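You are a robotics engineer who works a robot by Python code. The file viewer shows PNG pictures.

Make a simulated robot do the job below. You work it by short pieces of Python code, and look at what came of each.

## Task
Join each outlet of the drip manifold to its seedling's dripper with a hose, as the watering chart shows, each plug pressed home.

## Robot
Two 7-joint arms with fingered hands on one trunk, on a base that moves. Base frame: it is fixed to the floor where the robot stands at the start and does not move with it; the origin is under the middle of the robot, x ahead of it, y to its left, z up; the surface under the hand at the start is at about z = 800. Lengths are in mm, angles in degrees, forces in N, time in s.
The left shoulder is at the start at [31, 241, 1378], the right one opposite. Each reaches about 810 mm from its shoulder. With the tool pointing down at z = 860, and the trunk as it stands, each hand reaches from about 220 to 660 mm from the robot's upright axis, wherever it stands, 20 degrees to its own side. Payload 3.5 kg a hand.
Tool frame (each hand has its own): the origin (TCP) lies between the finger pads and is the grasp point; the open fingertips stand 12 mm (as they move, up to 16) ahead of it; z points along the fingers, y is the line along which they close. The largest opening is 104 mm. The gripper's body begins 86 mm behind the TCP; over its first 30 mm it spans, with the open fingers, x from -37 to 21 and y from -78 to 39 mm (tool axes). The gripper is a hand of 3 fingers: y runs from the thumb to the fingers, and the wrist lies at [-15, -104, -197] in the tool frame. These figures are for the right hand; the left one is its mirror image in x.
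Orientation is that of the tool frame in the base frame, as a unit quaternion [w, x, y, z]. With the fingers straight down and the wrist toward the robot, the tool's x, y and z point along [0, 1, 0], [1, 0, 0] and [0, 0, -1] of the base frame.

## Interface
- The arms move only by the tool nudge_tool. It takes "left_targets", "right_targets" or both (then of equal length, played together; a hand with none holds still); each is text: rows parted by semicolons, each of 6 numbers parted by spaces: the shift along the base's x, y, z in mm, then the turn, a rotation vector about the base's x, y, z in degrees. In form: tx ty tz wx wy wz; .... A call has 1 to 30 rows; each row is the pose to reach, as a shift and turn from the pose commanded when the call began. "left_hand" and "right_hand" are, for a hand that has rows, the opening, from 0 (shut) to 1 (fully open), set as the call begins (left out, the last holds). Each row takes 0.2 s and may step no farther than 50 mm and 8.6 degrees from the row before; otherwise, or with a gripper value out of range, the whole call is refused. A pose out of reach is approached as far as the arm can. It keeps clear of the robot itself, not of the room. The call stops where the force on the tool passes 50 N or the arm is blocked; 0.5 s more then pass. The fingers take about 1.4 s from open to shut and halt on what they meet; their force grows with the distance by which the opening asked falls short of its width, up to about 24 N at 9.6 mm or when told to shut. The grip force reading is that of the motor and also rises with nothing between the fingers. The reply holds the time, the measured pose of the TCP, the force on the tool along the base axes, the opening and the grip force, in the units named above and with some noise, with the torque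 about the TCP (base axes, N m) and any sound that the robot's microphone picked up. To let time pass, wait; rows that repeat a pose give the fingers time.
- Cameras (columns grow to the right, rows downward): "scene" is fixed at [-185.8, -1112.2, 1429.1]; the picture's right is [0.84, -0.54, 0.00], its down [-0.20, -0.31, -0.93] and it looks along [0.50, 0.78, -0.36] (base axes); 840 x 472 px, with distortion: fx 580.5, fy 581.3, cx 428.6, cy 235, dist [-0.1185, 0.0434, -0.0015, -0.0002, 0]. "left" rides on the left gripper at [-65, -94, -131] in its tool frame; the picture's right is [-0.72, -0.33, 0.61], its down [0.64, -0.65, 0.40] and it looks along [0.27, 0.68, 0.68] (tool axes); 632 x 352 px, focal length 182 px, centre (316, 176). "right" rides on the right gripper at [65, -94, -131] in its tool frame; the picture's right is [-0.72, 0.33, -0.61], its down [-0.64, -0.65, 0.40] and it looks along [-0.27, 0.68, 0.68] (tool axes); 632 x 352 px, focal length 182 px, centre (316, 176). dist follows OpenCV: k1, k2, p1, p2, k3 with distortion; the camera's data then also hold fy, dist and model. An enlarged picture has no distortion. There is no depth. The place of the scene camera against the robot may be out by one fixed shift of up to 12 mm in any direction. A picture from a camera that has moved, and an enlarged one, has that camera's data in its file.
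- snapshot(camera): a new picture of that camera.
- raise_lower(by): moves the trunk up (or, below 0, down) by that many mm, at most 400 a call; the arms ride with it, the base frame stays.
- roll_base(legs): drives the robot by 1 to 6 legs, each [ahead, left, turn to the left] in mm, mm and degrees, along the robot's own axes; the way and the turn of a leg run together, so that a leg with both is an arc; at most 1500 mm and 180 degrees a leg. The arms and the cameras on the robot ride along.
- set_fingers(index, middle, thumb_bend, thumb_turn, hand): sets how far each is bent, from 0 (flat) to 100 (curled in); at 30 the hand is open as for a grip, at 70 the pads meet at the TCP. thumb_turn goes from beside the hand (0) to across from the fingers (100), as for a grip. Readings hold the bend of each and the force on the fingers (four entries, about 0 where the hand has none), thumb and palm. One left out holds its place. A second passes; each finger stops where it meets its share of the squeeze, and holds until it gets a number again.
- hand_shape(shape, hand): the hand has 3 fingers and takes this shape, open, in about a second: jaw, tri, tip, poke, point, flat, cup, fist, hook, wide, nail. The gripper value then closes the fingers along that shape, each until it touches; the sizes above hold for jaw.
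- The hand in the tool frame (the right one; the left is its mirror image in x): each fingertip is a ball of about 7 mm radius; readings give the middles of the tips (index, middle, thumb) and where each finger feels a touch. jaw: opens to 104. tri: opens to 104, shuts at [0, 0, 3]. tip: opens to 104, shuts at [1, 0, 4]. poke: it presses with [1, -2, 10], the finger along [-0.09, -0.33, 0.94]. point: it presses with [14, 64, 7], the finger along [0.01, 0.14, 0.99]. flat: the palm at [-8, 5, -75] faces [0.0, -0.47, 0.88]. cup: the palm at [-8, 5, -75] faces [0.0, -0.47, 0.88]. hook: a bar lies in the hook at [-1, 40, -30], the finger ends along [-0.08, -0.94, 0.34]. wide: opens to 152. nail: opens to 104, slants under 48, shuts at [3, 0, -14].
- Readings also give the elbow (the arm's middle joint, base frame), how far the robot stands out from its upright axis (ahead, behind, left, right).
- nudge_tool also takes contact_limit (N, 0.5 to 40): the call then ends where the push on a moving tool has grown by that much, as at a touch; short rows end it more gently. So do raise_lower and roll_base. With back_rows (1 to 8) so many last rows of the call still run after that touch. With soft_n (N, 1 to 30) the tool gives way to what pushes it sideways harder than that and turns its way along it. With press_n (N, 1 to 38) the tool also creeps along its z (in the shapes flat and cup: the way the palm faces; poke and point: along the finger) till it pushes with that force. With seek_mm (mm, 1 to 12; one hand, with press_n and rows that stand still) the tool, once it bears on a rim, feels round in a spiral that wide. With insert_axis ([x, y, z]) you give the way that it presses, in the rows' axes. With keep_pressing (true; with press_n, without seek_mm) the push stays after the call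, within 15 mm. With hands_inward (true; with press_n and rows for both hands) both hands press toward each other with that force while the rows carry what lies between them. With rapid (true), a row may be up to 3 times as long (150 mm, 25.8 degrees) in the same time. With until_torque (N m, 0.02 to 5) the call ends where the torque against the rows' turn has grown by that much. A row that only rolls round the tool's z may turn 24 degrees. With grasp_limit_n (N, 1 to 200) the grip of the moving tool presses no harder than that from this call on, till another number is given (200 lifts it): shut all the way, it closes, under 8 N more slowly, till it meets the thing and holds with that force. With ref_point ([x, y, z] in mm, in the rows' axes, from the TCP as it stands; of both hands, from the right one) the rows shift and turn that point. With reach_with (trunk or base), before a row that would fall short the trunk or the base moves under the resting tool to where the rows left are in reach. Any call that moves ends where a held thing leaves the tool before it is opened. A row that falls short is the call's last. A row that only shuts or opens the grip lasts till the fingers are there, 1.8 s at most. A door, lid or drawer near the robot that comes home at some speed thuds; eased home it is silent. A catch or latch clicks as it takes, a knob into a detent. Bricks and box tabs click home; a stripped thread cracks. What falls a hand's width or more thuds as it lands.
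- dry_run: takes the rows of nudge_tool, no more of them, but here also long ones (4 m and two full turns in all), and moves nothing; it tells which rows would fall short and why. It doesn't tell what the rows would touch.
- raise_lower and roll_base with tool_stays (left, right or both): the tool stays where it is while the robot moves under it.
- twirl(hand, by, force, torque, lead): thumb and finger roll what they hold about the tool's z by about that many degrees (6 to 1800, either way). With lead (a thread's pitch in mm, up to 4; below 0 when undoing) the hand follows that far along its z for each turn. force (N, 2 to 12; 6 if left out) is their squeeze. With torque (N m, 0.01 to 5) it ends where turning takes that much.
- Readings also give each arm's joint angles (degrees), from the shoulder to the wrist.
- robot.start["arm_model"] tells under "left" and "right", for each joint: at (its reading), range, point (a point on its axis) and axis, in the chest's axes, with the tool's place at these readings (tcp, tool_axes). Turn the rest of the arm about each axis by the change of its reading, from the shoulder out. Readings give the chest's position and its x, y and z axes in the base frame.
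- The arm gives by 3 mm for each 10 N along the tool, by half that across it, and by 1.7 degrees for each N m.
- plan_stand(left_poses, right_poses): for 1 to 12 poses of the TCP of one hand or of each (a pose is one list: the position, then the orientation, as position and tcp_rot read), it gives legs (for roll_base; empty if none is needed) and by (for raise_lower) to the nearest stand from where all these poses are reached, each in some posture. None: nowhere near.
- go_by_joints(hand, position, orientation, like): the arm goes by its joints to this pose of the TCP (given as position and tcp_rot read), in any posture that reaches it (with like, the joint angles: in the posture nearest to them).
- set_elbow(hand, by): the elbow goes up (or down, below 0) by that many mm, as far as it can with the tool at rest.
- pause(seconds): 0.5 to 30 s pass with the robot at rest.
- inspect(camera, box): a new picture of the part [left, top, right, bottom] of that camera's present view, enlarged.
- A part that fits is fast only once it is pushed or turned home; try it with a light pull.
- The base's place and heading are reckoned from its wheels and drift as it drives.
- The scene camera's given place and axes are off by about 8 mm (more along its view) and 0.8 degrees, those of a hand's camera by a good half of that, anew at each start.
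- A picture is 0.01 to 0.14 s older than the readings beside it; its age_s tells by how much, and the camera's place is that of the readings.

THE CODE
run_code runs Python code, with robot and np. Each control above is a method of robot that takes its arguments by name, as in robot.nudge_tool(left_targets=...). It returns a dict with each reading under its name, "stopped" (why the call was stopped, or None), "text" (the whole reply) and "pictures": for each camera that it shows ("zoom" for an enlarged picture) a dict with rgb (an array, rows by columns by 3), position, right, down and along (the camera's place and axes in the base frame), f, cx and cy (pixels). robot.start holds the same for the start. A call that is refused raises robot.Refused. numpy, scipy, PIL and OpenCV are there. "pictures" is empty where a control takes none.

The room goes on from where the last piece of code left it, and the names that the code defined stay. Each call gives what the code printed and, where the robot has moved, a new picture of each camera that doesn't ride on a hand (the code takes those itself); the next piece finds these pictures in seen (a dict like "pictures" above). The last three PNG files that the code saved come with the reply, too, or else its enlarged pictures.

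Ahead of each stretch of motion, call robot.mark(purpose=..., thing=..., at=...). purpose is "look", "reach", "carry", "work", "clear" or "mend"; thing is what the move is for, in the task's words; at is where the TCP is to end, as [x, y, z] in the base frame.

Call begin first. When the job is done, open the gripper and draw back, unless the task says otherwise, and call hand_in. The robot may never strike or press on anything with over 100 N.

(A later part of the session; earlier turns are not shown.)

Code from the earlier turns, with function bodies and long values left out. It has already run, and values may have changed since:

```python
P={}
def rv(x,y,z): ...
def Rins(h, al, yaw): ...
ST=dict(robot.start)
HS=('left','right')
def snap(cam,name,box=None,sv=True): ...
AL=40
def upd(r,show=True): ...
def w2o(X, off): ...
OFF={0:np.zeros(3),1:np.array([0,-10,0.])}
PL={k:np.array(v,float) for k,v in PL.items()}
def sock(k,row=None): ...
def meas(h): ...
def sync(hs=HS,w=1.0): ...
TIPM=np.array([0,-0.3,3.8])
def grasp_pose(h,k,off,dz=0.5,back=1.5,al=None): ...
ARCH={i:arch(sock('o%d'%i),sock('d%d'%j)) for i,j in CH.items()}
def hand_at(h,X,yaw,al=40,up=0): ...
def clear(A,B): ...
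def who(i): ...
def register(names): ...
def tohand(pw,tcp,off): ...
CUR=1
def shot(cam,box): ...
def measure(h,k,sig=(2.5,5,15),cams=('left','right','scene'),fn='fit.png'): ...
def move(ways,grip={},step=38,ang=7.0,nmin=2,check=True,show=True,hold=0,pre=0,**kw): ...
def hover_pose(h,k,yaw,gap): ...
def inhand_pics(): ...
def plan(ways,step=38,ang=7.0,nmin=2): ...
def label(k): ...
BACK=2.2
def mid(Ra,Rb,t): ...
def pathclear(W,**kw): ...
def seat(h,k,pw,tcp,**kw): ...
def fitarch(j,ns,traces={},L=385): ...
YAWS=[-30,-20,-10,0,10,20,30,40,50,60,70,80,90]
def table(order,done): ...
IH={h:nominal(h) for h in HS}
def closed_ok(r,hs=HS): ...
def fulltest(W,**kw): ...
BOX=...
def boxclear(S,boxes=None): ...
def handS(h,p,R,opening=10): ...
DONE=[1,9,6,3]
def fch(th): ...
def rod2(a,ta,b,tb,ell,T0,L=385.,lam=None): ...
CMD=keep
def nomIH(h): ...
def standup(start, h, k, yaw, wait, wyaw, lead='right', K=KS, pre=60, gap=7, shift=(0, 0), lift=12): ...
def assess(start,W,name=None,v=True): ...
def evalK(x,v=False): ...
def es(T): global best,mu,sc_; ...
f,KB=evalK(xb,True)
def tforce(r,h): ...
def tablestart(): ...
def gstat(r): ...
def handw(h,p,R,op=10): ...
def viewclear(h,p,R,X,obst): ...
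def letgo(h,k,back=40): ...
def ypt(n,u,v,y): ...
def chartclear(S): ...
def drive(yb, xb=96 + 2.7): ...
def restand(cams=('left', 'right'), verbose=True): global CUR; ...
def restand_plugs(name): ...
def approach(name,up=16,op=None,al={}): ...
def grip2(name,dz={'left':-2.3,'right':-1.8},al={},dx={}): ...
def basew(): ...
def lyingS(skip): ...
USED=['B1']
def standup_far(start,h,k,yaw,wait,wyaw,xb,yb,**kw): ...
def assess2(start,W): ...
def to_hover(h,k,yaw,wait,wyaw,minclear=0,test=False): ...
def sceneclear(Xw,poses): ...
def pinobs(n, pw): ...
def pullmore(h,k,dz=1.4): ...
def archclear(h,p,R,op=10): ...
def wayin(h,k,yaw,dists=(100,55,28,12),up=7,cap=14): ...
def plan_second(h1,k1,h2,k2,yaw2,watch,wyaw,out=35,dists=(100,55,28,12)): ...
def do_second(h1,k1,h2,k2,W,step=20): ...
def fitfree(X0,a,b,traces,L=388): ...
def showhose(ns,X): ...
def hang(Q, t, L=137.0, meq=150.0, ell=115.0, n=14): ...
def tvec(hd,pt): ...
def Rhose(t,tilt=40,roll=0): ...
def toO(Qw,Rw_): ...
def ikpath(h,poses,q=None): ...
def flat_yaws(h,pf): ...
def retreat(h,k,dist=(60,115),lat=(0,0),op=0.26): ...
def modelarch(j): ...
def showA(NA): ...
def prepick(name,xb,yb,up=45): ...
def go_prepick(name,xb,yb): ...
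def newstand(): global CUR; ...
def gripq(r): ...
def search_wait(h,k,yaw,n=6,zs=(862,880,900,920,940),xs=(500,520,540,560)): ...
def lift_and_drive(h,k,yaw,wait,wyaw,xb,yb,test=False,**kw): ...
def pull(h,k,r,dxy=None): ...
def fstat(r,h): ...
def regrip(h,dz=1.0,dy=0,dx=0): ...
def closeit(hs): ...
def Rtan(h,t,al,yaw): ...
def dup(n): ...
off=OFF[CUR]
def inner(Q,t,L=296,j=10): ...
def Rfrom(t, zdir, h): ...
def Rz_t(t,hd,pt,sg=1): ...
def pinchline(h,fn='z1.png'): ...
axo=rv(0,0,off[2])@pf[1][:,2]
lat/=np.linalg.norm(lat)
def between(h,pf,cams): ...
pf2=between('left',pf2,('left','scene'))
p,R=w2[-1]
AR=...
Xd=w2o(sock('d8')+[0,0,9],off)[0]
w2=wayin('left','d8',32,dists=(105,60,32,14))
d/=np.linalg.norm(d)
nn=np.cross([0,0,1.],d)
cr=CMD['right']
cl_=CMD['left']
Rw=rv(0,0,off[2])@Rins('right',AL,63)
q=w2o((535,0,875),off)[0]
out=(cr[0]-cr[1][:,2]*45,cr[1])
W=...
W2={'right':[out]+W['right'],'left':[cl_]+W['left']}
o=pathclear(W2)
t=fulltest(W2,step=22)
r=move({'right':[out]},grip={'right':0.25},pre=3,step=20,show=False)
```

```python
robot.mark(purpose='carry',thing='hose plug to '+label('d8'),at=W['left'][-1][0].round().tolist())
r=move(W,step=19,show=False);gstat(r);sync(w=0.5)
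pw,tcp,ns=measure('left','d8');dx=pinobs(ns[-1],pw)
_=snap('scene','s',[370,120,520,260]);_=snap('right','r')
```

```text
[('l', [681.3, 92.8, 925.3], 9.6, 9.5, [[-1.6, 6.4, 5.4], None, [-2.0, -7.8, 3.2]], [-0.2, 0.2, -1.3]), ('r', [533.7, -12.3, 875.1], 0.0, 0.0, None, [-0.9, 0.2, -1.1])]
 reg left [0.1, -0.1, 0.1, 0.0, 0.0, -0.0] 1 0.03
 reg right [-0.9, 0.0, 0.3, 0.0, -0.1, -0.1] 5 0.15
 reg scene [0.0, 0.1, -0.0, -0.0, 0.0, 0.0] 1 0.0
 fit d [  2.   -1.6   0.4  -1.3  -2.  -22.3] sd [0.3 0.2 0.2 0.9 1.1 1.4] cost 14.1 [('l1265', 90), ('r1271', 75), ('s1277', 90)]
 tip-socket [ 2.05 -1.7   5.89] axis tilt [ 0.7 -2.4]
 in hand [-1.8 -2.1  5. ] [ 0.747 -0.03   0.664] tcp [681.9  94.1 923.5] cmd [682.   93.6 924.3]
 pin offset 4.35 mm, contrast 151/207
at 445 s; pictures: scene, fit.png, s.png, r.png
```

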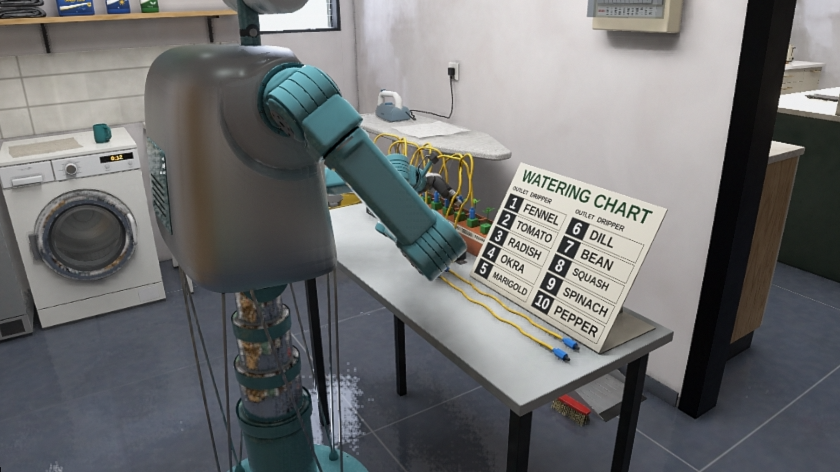

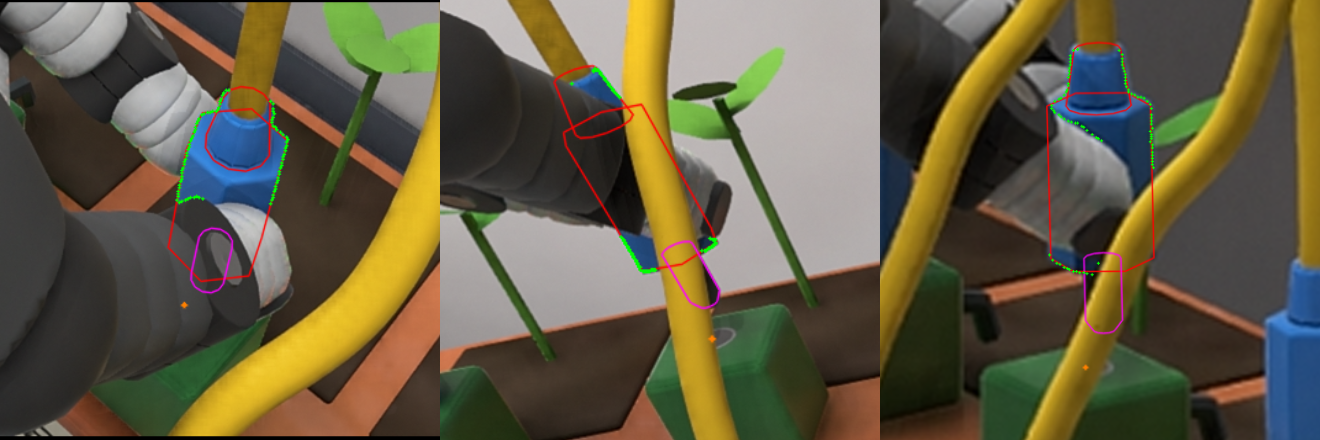

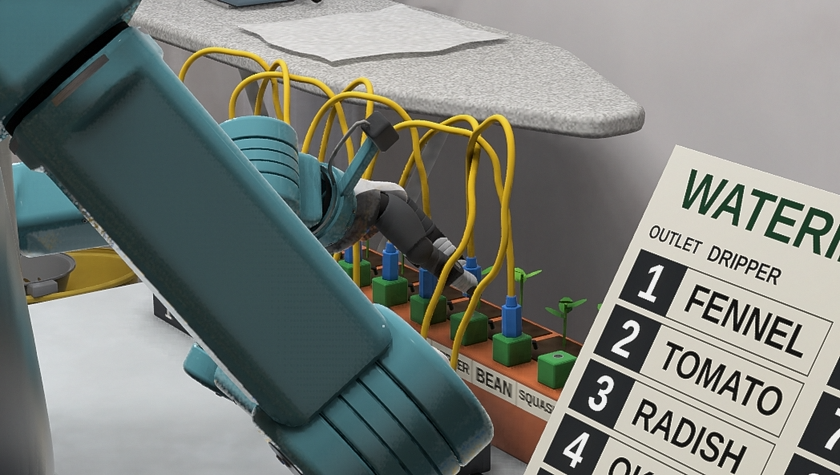

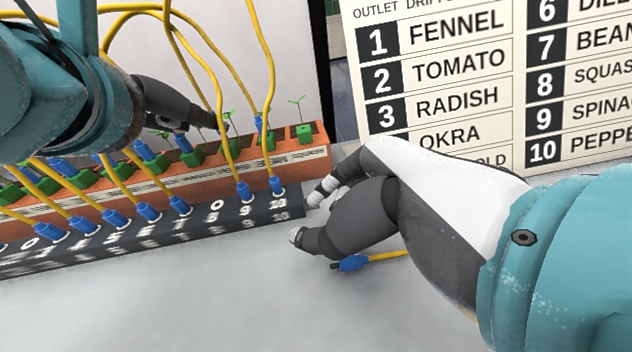

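```python
good,pw,tcp,r=seat('left','d8',pw,tcp);gstat(r);print(r['left_joint angles'],r['right_joint angles'])
```

```text
! heard: snap
 press left d8 snap True F [-2.1, 3.6, 14.4] z 905.0 cmd 896.1 None
 pull F [-1.1, 1.3, 0.3] z 908.2 []
 pull2 F [-1.9, 0.3, -3.1] z 908.4 []
 reg left [0.5, 0.4, -0.0, -0.1, 0.1, -0.1] 1 0.2
 reg right [-0.9, -0.0, 0.3, 0.0, -0.1, -0.1] 5 0.15
 reg scene [0.0, 0.0, -0.0, -0.0, 0.0, 0.0] 1 0.0
 fit d [ 1.  -0.8 -0.8  1.8  2.1  3.6] sd [0.2 0.2 0.2 0.8 0.8 1.4] cost 12.8 [('l1278', 90), ('r1284', 39), ('s1290', 90)]
 tip-socket [  0.04  -0.14 -10.37] axis tilt [-1.6  1.9]
 in hand [-2.  -2.3  6.5] [ 0.774 -0.007  0.633] tcp [679.8  94.8 908.2] cmd [679.7  94.4 910.3]
 SEATED
  [('l', [679.9, 91.3, 908.4], 20.1, 20.0, [[-2.7, 7.3, 3.8], None, [-0.8, -6.7, 3.6]], [-1.9, 0.3, -3.1]), ('r', [532.9, -13.1, 875.3], 0.1, 0.0, None, [0.4, -0.5, 0.9])]
[28.9, 8.6, -43.2, 85.6, -27.1, -65.2, 123.4] [35.8, 30.1, -80.6, 106.5, -21.5, -59.7, 141.6]
at 450 s; pictures: scene, fit.png
```

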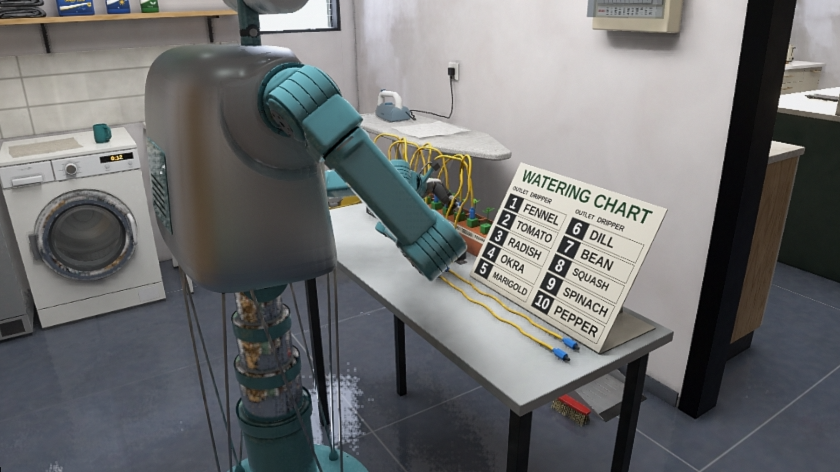

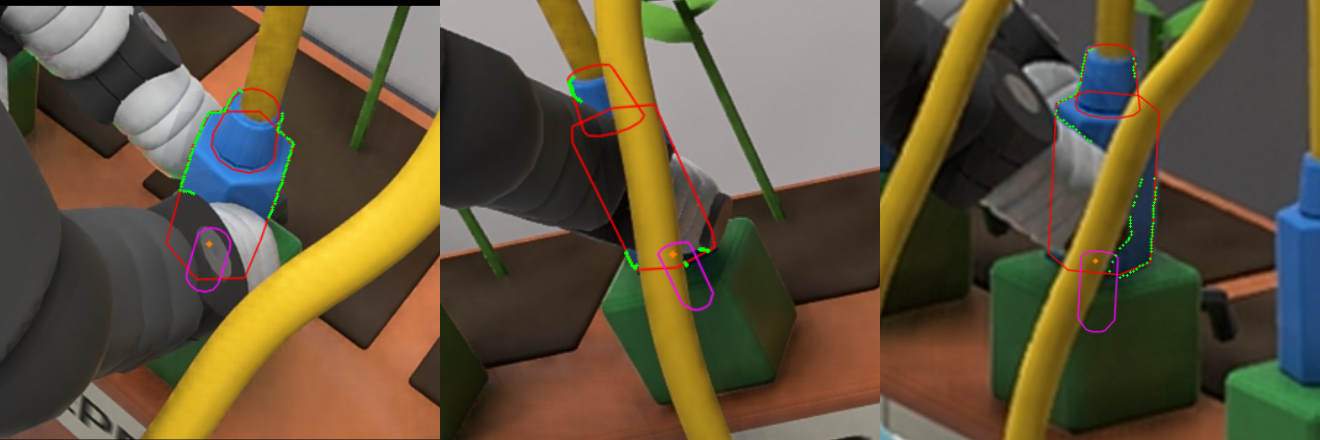

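```python
retreat('left','d8',dist=(55,120),lat=(12,10),op=0.22)
r=upd(robot.set_elbow(hand='right',by=-70),False);print(r['right_joint angles'],r['left_joint angles']);sync(w=0.5)
NA=[shot(c,None) for c in ('left','right')]+[shot('scene',[340,110,520,240])]
for n_ in NA: register([n_])
modelarch(10);DONE.append(10)
showA(NA)
```

```text
clearance {'left': (np.float64(0.7), 7, [677.0, 95.0, 912.0]), 'right': (np.float64(105.9), 9, [532.0, -13.0, 875.0]), 'hands': 73}
every row is in reach
  [('l', [571.3, 147.6, 932.8], 0.0, 0.0, None, [0.6, -0.9, -0.2]), ('r', [533.0, -13.2, 875.1], 0.0, 0.0, None, [0.0, -0.1, 0.5])]
[4.4, 12.8, -39.7, 106.5, -20.1, -46.0, 98.6] [13.3, 23.8, -42.8, 116.6, -27.0, -75.6, 122.6]
at 455 s; pictures: scene, a1.png, a2.png
```

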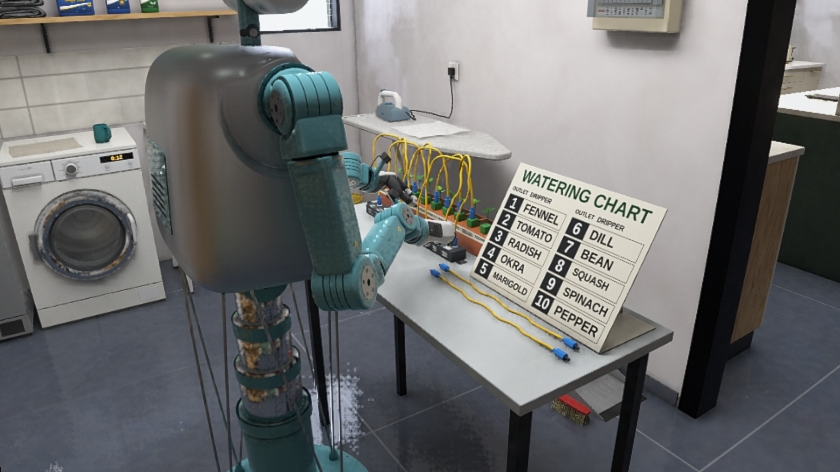

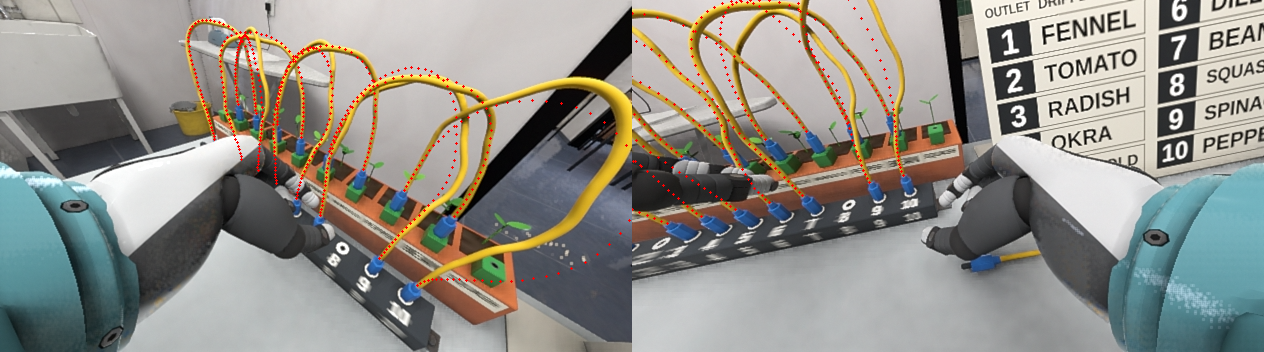

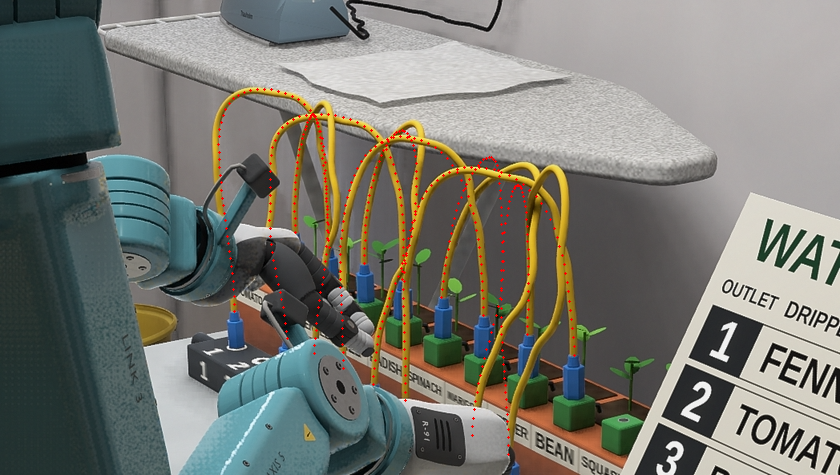

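```python
import inspect as I
print(NA,[P[n]['rgb'].shape for n in NA])
tr10={NA[0]:[(420,283),(470,259),(535,240),(575,217),(605,170),(624,125),(610,90),(580,82),(520,95),(465,112),(438,135),(420,165),(404,192)],NA[1]:[(275,172),(267,140),(263,110),(267,70),(258,35),(243,0)],NA[2]:[(513,430),(520,385),(545,335),(561,295),(565,230),(561,180),(548,167),(535,190),(531,260),(528,335)]}
tr9={NA[0]:[(378,257),(410,230),(450,205),(464,175),(461,130),(455,100),(430,83)],NA[1]:[(243,181),(228,145),(220,115),(220,85),(200,50),(175,10)],NA[2]:[(478,405),(490,360),(515,315),(531,280),(533,210),(531,172),(515,165),(485,185),(458,225),(446,290)]}
fitarch(10,NA,traces=tr10,L=392);fitarch(9,NA,traces=tr9,L=392);showA(NA)
```

```text
['l1291', 'r1292', 's1293'] [(352, 632, 3), (352, 632, 3), (475, 840, 3)]
10 99.0 [[623, 43, 863], [626, 37, 899], [631, 30, 934], [638, 16, 968], [647, 11, 1003], [656, 21, 1037], [663, 44, 1063], [672, 76, 1051], [682, 98, 1023], [686, 106, 987], [685, 105, 950]]
9 294.2 [[623, 89, 863], [629, 84, 899], [634, 77, 934], [648, 67, 966], [669, 76, 995], [686, 92, 1023], [697, 122, 1040], [699, 158, 1038], [693, 186, 1016], [688, 205, 984], [685, 217, 949]]
at 455 s; pictures: a1.png, a2.png
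```

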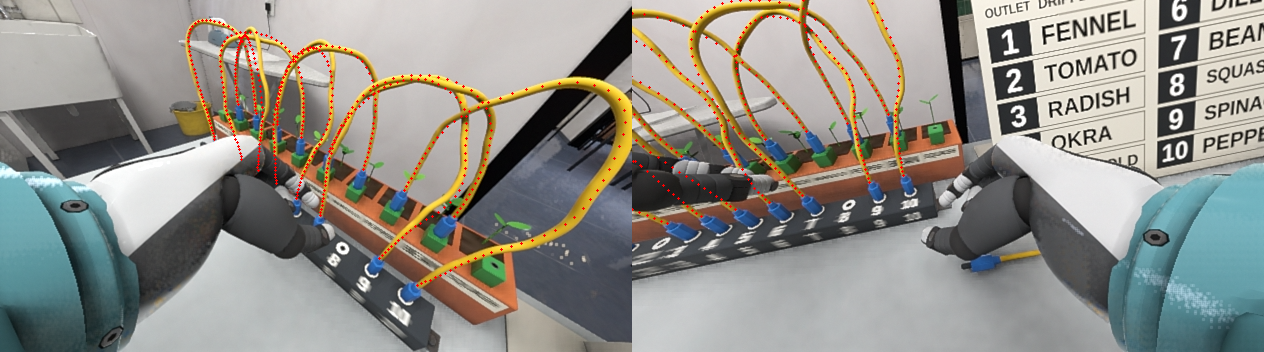

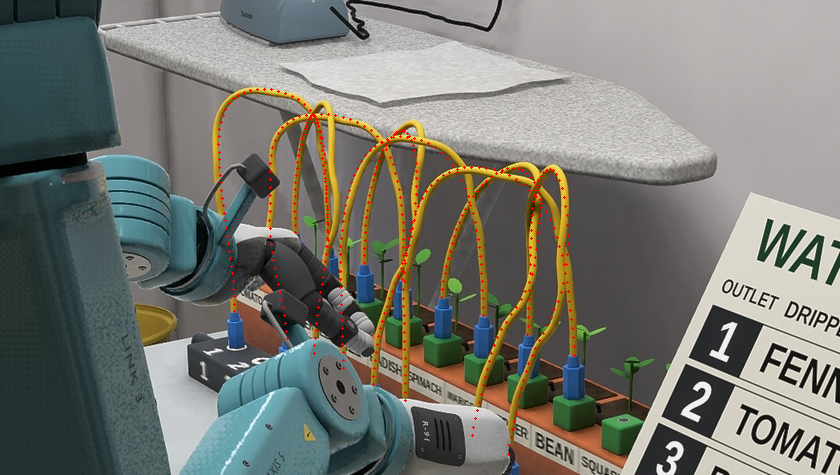

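```python
print(YAWS,who(8),who(2),KB,BACK,AL)
table([8,2],DONE)
for k,h in (('d10','right'),):
    for y in (0,10,20,25,30,35,40):
        S=hand_at(h,sock(k),y,up=2);print(y,round(chartclear(S)),[ (j,round(clear(S,ARCH[j]))) for j in (9,10)], round(boxclear(S,BOX[:2]+BOX[13:])))
for y in (-10,0,5,10,15,20,30):
    S=hand_at('left',sock('o8'),y,up=2);print('o8 left',y,[ (j,round(clear(S,ARCH[j]))) for j in (5,6,7,9,10)])
for y in (-10,0,5,10,15,20,30):
    S=hand_at('right',sock('o8'),y,up=2);print('o8 right',y,[ (j,round(clear(S,ARCH[j]))) for j in (5,6,7,9,10)])
print({k:PL[k].round(1) for k in PL})
search_wait('left','o8',12)
```

```text
[-30, -20, -10, 0, 10, 20, 30, 40, 50, 60, 70, 80, 90] ('right', 'left') ('left', 'right') [(np.float64(17.0), np.float64(0.0), np.float64(0.0), np.float64(0.989), 0, 0), (np.float64(35.0), np.float64(0.0), np.float64(0.0), np.float64(0.952), 0, 0), (np.float64(64.0), np.float64(0.0), np.float64(0.0), np.float64(0.868), 0, 0), (np.float64(62.0), np.float64(52.0), np.float64(0.0), np.float64(0.78), 0.05, 0.1), (70, 70, 5, 0.655, 0.5, 0.55), (90, 90, 5, 0.46, 1, 1)] 2.2 40
8 d r [-15, -10, -10, -13, -14, -6, 4, 12, 20, 29, 35, 39, 43]
8 o l [2, 5, 9, 13, 13, 7, 0, -6, -13, -10, -7, -13, -19]
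2 d l [-21, -8, -3, -12, -15, -11, -2, 7, 16, 24, 33, 37, 42]
2 o r [1, 5, 8, 12, 10, 3, -3, -10, -10, -9, -6, -11, -16]
0 33 [(9, 31), (10, -13)] 14
10 26 [(9, 38), (10, -7)] 12
20 17 [(9, 47), (10, 1)] 10
25 13 [(9, 52), (10, 5)] 9
30 8 [(9, 56), (10, 10)] 8
35 4 [(9, 61), (10, 14)] 7
40 -1 [(9, 66), (10, 18)] 6
o8 left -10 [(5, 67), (6, 62), (7, 18), (9, 9), (10, 40)]
o8 left 0 [(5, 66), (6, 54), (7, 16), (9, 13), (10, 54)]
o8 left 5 [(5, 65), (6, 50), (7, 14), (9, 15), (10, 57)]
o8 left 10 [(5, 64), (6, 46), (7, 13), (9, 17), (10, 59)]
o8 left 15 [(5, 62), (6, 43), (7, 11), (9, 18), (10, 61)]
o8 left 20 [(5, 61), (6, 39), (7, 7), (9, 20), (10, 63)]
o8 left 30 [(5, 56), (6, 33), (7, 0), (9, 21), (10, 67)]
o8 right -10 [(5, 45), (6, 46), (7, 8), (9, 19), (10, 63)]
o8 right 0 [(5, 64), (6, 54), (7, 12), (9, 16), (10, 55)]
o8 right 5 [(5, 67), (6, 56), (7, 14), (9, 15), (10, 51)]
o8 right 10 [(5, 68), (6, 58), (7, 17), (9, 14), (10, 47)]
o8 right 15 [(5, 68), (6, 60), (7, 18), (9, 12), (10, 43)]
o8 right 20 [(5, 69), (6, 63), (7, 19), (9, 8), (10, 40)]
o8 right 30 [(5, 69), (6, 66), (7, 21), (9, 0), (10, 33)]
{'A1r': array([378.2,  99.4, -91.9]), 'A2r': array([441.6,  66.2, -88. ]), 'A3r': array([469.9,  90.6, -91.1]), 'A4r': array([511.7,  75.7, -90.1]), 'A5r': array([507.4, 132.6, -98.7]), 'A1l': array([395.4, 529.8,  88.1]), 'A2l': array([428.6, 496.3,  91.4]), 'A3l': array([471. , 520.4,  90.4]), 'A4l': array([511.7, 508.8,  90.2]), 'A5l': array([562.6, 557.2,  87.7]), 'B1l': array([388.5, -16.8,  90.8]), 'B2l': array([429.4, -17.6,  89.9]), 'B3l': array([479.7, -35.7,  89.6]), 'B4l': array([512.4, -32. ,  89.8]), 'B5l': array([552.8, -15.9,  90.2]), 'B1r': array([ 387.9, -448.4,  -89.8]), 'B2r': array([ 429.7, -446.6,  -89.9]), 'B3r': array([ 475. , -465.1,  -90.5]),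 'B4r': array([ 510.4, -464.6,  -90.4]), 'B5r': array([ 553.2, -448.3,  -90.4])}
([560.0, -65.0, 940.0], 60, 19, 39, 360, [0, 64], 100)
([540.0, -58.0, 940.0], 60, 16, 37, 366, [0, 62], 94)
([560.0, -44.0, 940.0], 60, 24, 37, 348, [-1, 60], 81)
([540.0, -36.0, 940.0], 60, 20, 34, 354, [-1, 57], 76)
([560.0, -65.0, 940.0], 50, 21, 44, 348, [-1, 68], 96)
([520.0, -24.0, 940.0], 60, 18, 31, 360, [-1, 54], 64)
at 455 s; pictures: none, as the robot has not moved
```

```python
def grip3(name,dz={'left':-1.9,'right':-1.4},al={},dx={},close=True):
    G={}
    for h in HS:
        g=grasp_pose(h,name+h[0],OFF[CUR],dz=dz[h],back=BACK,al=al.get(h))
        e=0.5*((meas(h)[0]-CMD[h][0])+(np.array(ST[h+'_position'])-CMD[h][0]));G[h]=(g[0]-0.7*e+[dx.get(h,0),0,0],g[1])
    r=move({h:[(G[h][0]+[0,0,9],G[h][1]),G[h]] for h in HS},step=7,ang=3,show=False)
    for it in range(5):
        print(' down',[(h,r[h+'_position'],r[h+'_wrist_force'][2],r[h+'_finger forces'][0],r[h+'_finger forces'][4]) for h in HS])
        lo=[h for h in HS if tforce(r,h)<0.4]
        if not lo: break
        r=move({h:[(CMD[h][0]-[0,0,0.9],CMD[h][1])] for h in lo},show=False)
    if any(r[h+'_position'][2]>813.5 or tforce(r,h)<0.4 for h in HS): print('NOT ON TABLE');return False
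    return closeit(HS)
print(basew())
go_prepick('B4',95,-222)
restand_plugs('B4')
```

```text
[86.58755443  2.53014199  0.        ]
 clearance {'left': (np.float64(40.7), 7, [571.0, 147.0, 931.0]), 'right': (np.float64(77.6), 10, [532.0, -16.0, 875.0]), 'hands': 77}
every row is in reach
[36.0, 21.1, -73.6, 102.4, -14.2, -107.6, 47.7] [25.4, 30.3, -61.7, 110.3, -19.2, -103.3, 42.7] [459.0, 240.0, 386.0, 441.0]
leg [0, -225, 0]
[85.2, -217.5, 0.8] None
 locate B4l [514.6 -27.6  89.6] d [ 2.3  4.4 -0.2] cost 6.9
 locate B4r [ 510.3 -459.4  -90.2] d [-0.2  5.1  0.2] cost 4.9
 locate B4l [514.6 -27.6  89.8] d [-0.  -0.   0.2] cost 6.6
 locate B4r [ 510.3 -459.5  -90.1] d [ 0.  -0.   0.1] cost 4.7
 OFF [ 5.27 -8.82 -1.42] {'left': array([ 0.3, -0.3,  0.2]), 'right': array([-0.3,  0.4,  0.5])}
at 461 s; pictures: scene, loc.png
```

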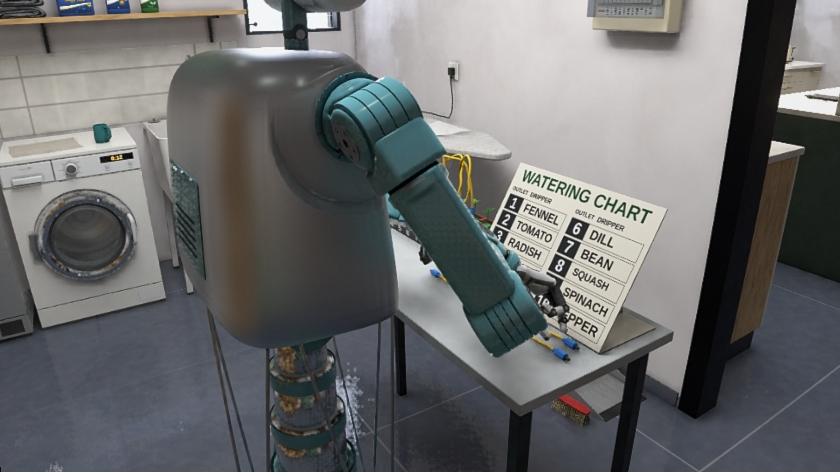

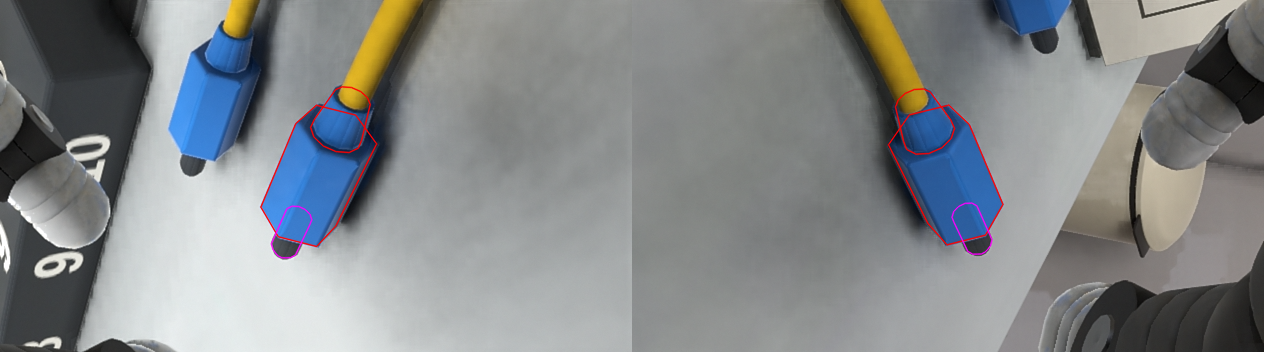

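```python
USED.append('B4')
LS=lyingS(USED)
for h in HS:
    g=grasp_pose(h,'B4'+h[0],OFF[CUR],dz=0,back=BACK)
    for up in (0,16,30):
        S=handw(h,g[0]+[0,0,up],g[1],22);print(h,up,round(chartclear(S)),round(clear(S,LS)),round(boxclear(S,BOX[:2])),end='; ')
print()
approach('B4',op=0.185)
gstat(ST)
```

```text
left 0 39 5 62; left 16 46 13 65; left 30 53 22 66; right 0 38 7 355; right 16 46 14 355; right 30 53 23 356; 
 locate B4l [512.7 -32.7  89.1] d [-0.1 -0.4 -0.9] cost 10.1
 locate B4r [ 509.5 -461.9  -89.7] d [-0.6  2.3  0.2] cost 5.5
left meas-cmd [-0.3  0.4 -1.1] [ 0.4 -1.3  0.5]
right meas-cmd [ 1.4 -0.4 -0.9] [ 1.3 -1.3  0.4]
  [('l', [511.6, -44.8, 828.6], 0.0, 0.0, None, [-0.2, 0.5, 0.5]), ('r', [499.3, -467.2, 828.5], 0.0, 0.1, None, [1.0, -0.5, -0.6])]
at 462 s; pictures: scene, loc.png
```

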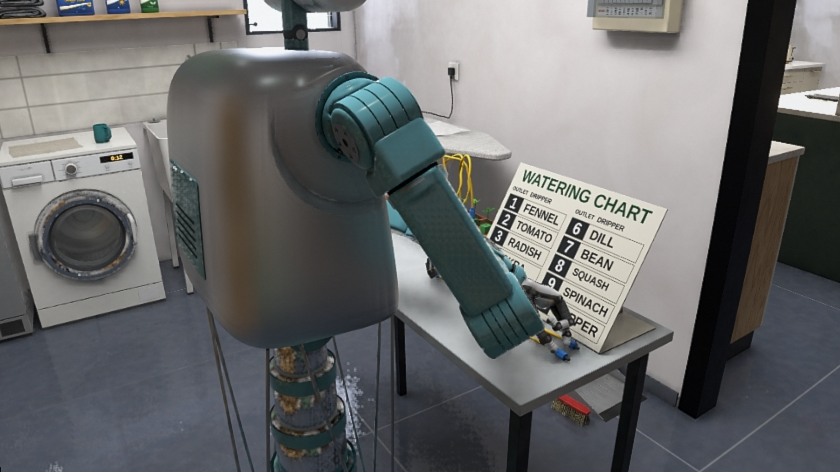

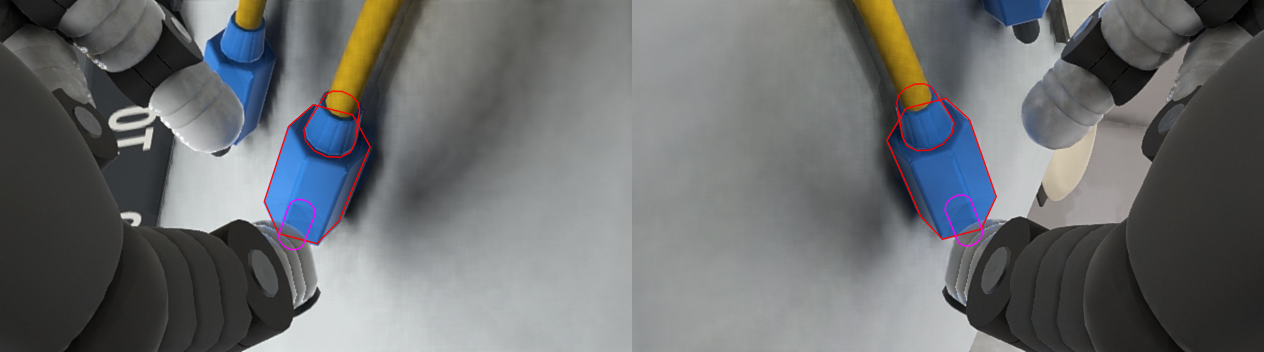

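```python
q=grip3('B4');inhand_pics()
```

```text
down [('left', [511.3, -44.5, 811.7], 4.4, 3.9, 0.9), ('right', [498.4, -464.6, 812.1], 2.6, 1.4, 1.3)]
 grip [('left', 14.8, 22.1, 19.9, [-1.0, 12.1, 2.7], [0.2, -10.7, 1.7]), ('right', 10.9, 22.6, 21.8, [1.0, 12.8, 4.7], [-0.2, -10.8, 1.3])]
  [('l', [513.0, -43.7, 810.7], 22.1, 19.9, [[-1.2, 8.4, 3.8], None, [0.3, -6.6, 1.8]], [0.2, 0.6, 5.2]), ('r', [498.5, -464.8, 812.2], 22.6, 21.8, [[0.9, 9.0, 4.2], None, [-0.9, -6.3, 3.2]], [0.4, -0.6, 2.7])]
 quality {'left': False, 'right': np.True_} [[66.0, 100.0, 65.0, 100.0], [66.0, 97.0, 66.0, 100.0]]
at 464 s; pictures: scene, ih.png
```

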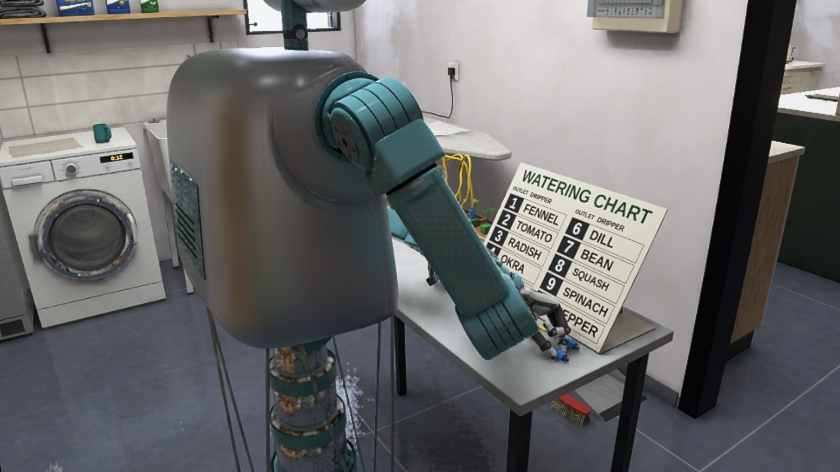

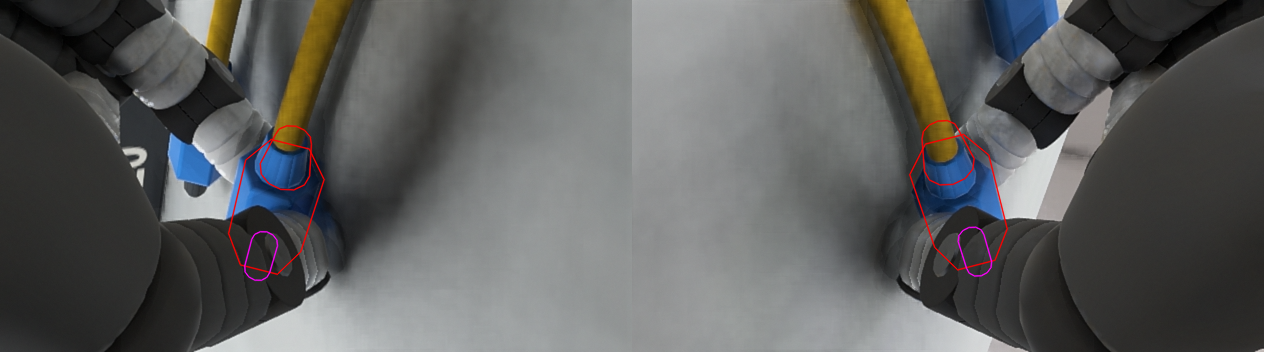

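```python
r=regrip('left',dz=1.1)
print(tforce(r,'left'))
if 0.3<tforce(r,'left')<3.2:
    q=closeit(['left'])
inhand_pics()
```

```text
[510.9, -43.5, 814.3] [-0.1, 1.0, 0.3] [0.0, 0.0, 0.1, 0.1, 0.0, 0.0] 21.0 [[0.4, 19.7, 4.2], [8.1, -3.9, -49.5], [0.1, -19.0, 2.4]] [60.0, 94.0, 62.0, 100.0]
  [513.0, -43.4, 811.9] [-0.1, -0.5, 1.8] [0.9, 0.0, 0.0, 0.1, 1.5, 0.0] 18.7 [[0.5, 16.1, 3.9], [7.2, -3.9, -48.0], [0.9, -17.6, 3.2]] [62.0, 93.0, 63.0, 100.0]
2.4
 grip [('left', 8.7, 23.7, 22.1, [-1.5, 12.1, 3.4], [1.3, -10.6, 2.5]), ('right', 10.9, 22.7, 21.9, [1.0, 12.8, 4.7], [-0.2, -10.8, 1.3])]
  [('l', [513.3, -43.5, 812.1], 23.7, 22.1, [[-1.2, 8.8, 4.8], None, [0.5, -7.1, 2.9]], [0.7, 0.8, 3.9]), ('r', [498.5, -464.7, 812.2], 22.7, 21.9, [[1.1, 9.5, 3.9], None, [-0.2, -7.1, 3.3]], [0.5, -0.5, 3.1])]
 quality {'left': np.True_, 'right': np.True_} [[65.0, 97.0, 67.0, 100.0], [66.0, 100.0, 66.0, 100.0]]
at 470 s; pictures: scene, ih.png
```

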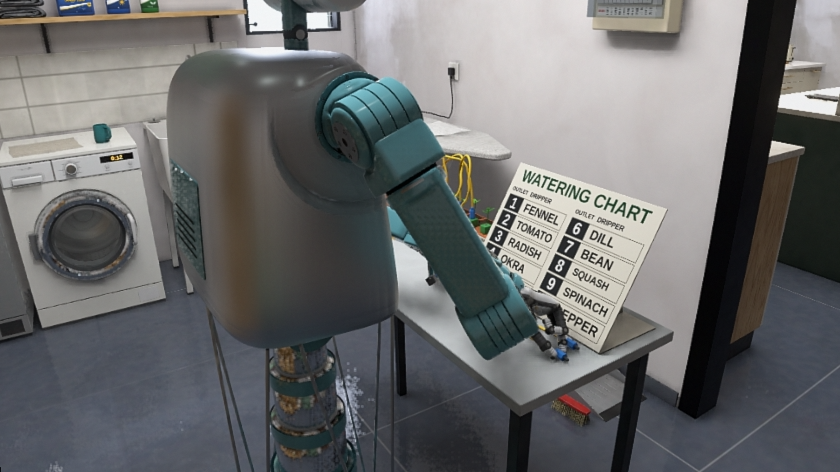

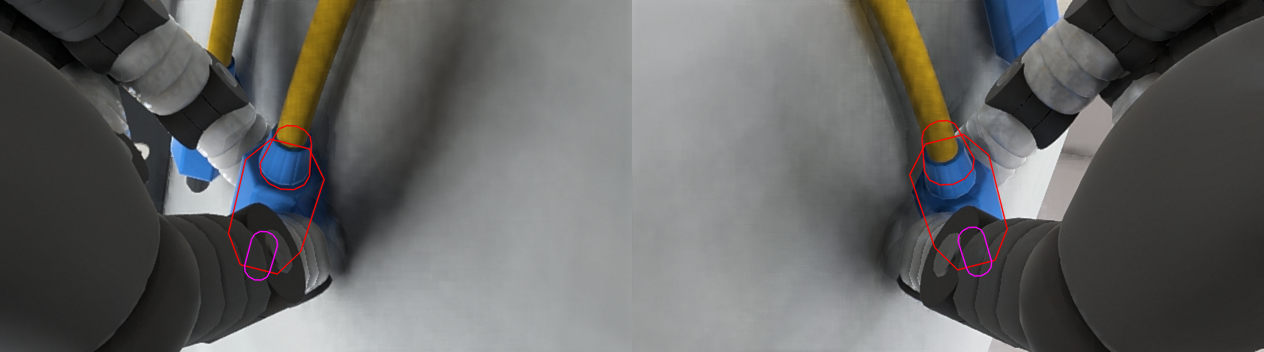

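```python
for wait,wy in (((555,-44,925),55),((550,-40,922),45)):
    print('---',wait,wy)
    WA=lift_and_drive('left','o8',12,wait,wy,95,55,test=True,shift=(-10,0))
    X=sock('o8');R=Rins('left',AL,12);p=X+[0,0,31.6]-R@TIPM;Sh=handS('left',p,R);Rw=Rins('right',AL,wy);pw_=np.array(wait)-Rw@TIPM;So=handS('right',pw_,Rw)
    print('view',viewclear('right',pw_,Rw,X+[0,0,9],[Sh,So[:46]]),'scene',sceneclear(X+[0,0,9],{'right':(w2o(pw_,OFF[CUR])[0],Rw)}),'chart',chartclear(So))
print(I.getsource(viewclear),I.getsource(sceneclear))
```

```text
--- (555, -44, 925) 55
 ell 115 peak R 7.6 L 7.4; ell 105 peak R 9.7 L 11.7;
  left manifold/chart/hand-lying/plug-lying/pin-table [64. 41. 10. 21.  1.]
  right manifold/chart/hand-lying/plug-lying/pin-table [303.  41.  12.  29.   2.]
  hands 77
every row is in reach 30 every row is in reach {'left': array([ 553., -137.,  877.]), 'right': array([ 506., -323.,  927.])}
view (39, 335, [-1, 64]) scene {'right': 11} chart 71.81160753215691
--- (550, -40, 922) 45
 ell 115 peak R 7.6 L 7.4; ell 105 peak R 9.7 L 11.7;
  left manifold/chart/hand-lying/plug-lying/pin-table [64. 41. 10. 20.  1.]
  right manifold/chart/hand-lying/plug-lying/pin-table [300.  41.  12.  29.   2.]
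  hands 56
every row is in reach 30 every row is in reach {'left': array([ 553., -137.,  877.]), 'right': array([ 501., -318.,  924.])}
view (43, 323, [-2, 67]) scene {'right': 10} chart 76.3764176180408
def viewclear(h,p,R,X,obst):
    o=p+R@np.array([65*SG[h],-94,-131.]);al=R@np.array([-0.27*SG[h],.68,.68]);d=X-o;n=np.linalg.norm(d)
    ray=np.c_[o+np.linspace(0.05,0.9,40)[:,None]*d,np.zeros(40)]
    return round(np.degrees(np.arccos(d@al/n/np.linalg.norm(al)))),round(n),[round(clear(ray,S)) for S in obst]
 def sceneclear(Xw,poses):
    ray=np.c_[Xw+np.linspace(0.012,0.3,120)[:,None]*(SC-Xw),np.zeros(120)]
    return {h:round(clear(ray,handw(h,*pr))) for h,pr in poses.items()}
at 470 s; pictures: scene
```

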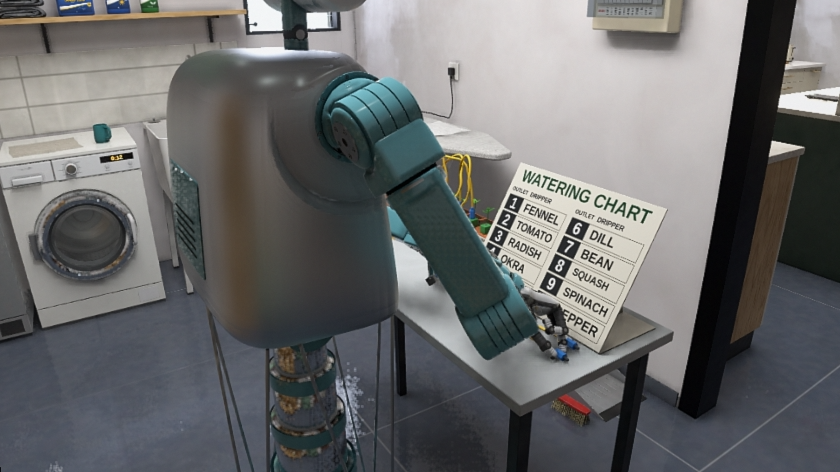

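```python
WAIT=(555,-44,925);WY=55
lift_and_drive('left','o8',12,WAIT,WY,95,55,shift=(-10,0))
inhand_pics()
```

```text
ell 115 peak R 7.6 L 7.4; ell 105 peak R 9.7 L 11.7;
  left manifold/chart/hand-lying/plug-lying/pin-table [64. 41. 10. 21.  1.]
  right manifold/chart/hand-lying/plug-lying/pin-table [303.  41.  12.  29.   2.]
  hands 77
every row is in reach 30 every row is in reach {'left': array([ 553., -137.,  877.]), 'right': array([ 506., -323.,  927.])}
  [('l', [553.8, -136.2, 877.7], 9.7, 9.6, [[-0.3, 8.2, 4.8], None, [-0.7, -7.2, 4.5]], [-0.2, -0.3, -0.2]), ('r', [505.3, -322.9, 927.8], 8.9, 8.9, [[1.5, 7.9, 3.9], None, [0.1, -6.8, 2.7]], [0.1, -0.2, -0.5])]
[9.7, -1.9, -46.1, 93.2, -54.9, -84.3, 139.8] [-8.2, 20.0, -27.3, 127.4, -15.6, -53.6, 94.2]
leg [14, 277, 0]
  ! stopped in leg 1: the held thing left the tool; the commanded pose is now the measured one
[94.1, -4.1, 0.3] stopped in leg 1: the held thing left the tool; the commanded pose is now the measured one
  [('l', [562.1, 72.3, 877.2], 0.1, 0.0, None, [0.5, 1.0, 0.6]), ('r', [512.2, -113.6, 927.1], 9.1, 9.0, [[1.2, 8.6, 4.3], None, [0.5, -6.8, 3.1]], [-0.3, 0.6, -0.2])]
 stand 9 [  3.91 -11.86  -1.41] rings ['ld10', 'lo8', 'rd10'] rms 0.47
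 stand 9 [  3.91 -11.85  -1.41] rings ['ld10', 'lo8', 'rd10'] rms 0.47
 stand 9 [  3.91 -11.85  -1.41] rings ['ld10', 'lo8', 'rd10'] rms 0.47
[96.30578514 -4.72409541  0.        ] {'left': array([563.,  85., 877.]), 'right': array([ 517., -103.,  927.])}
at 489 s; pictures: scene, ih.png
```

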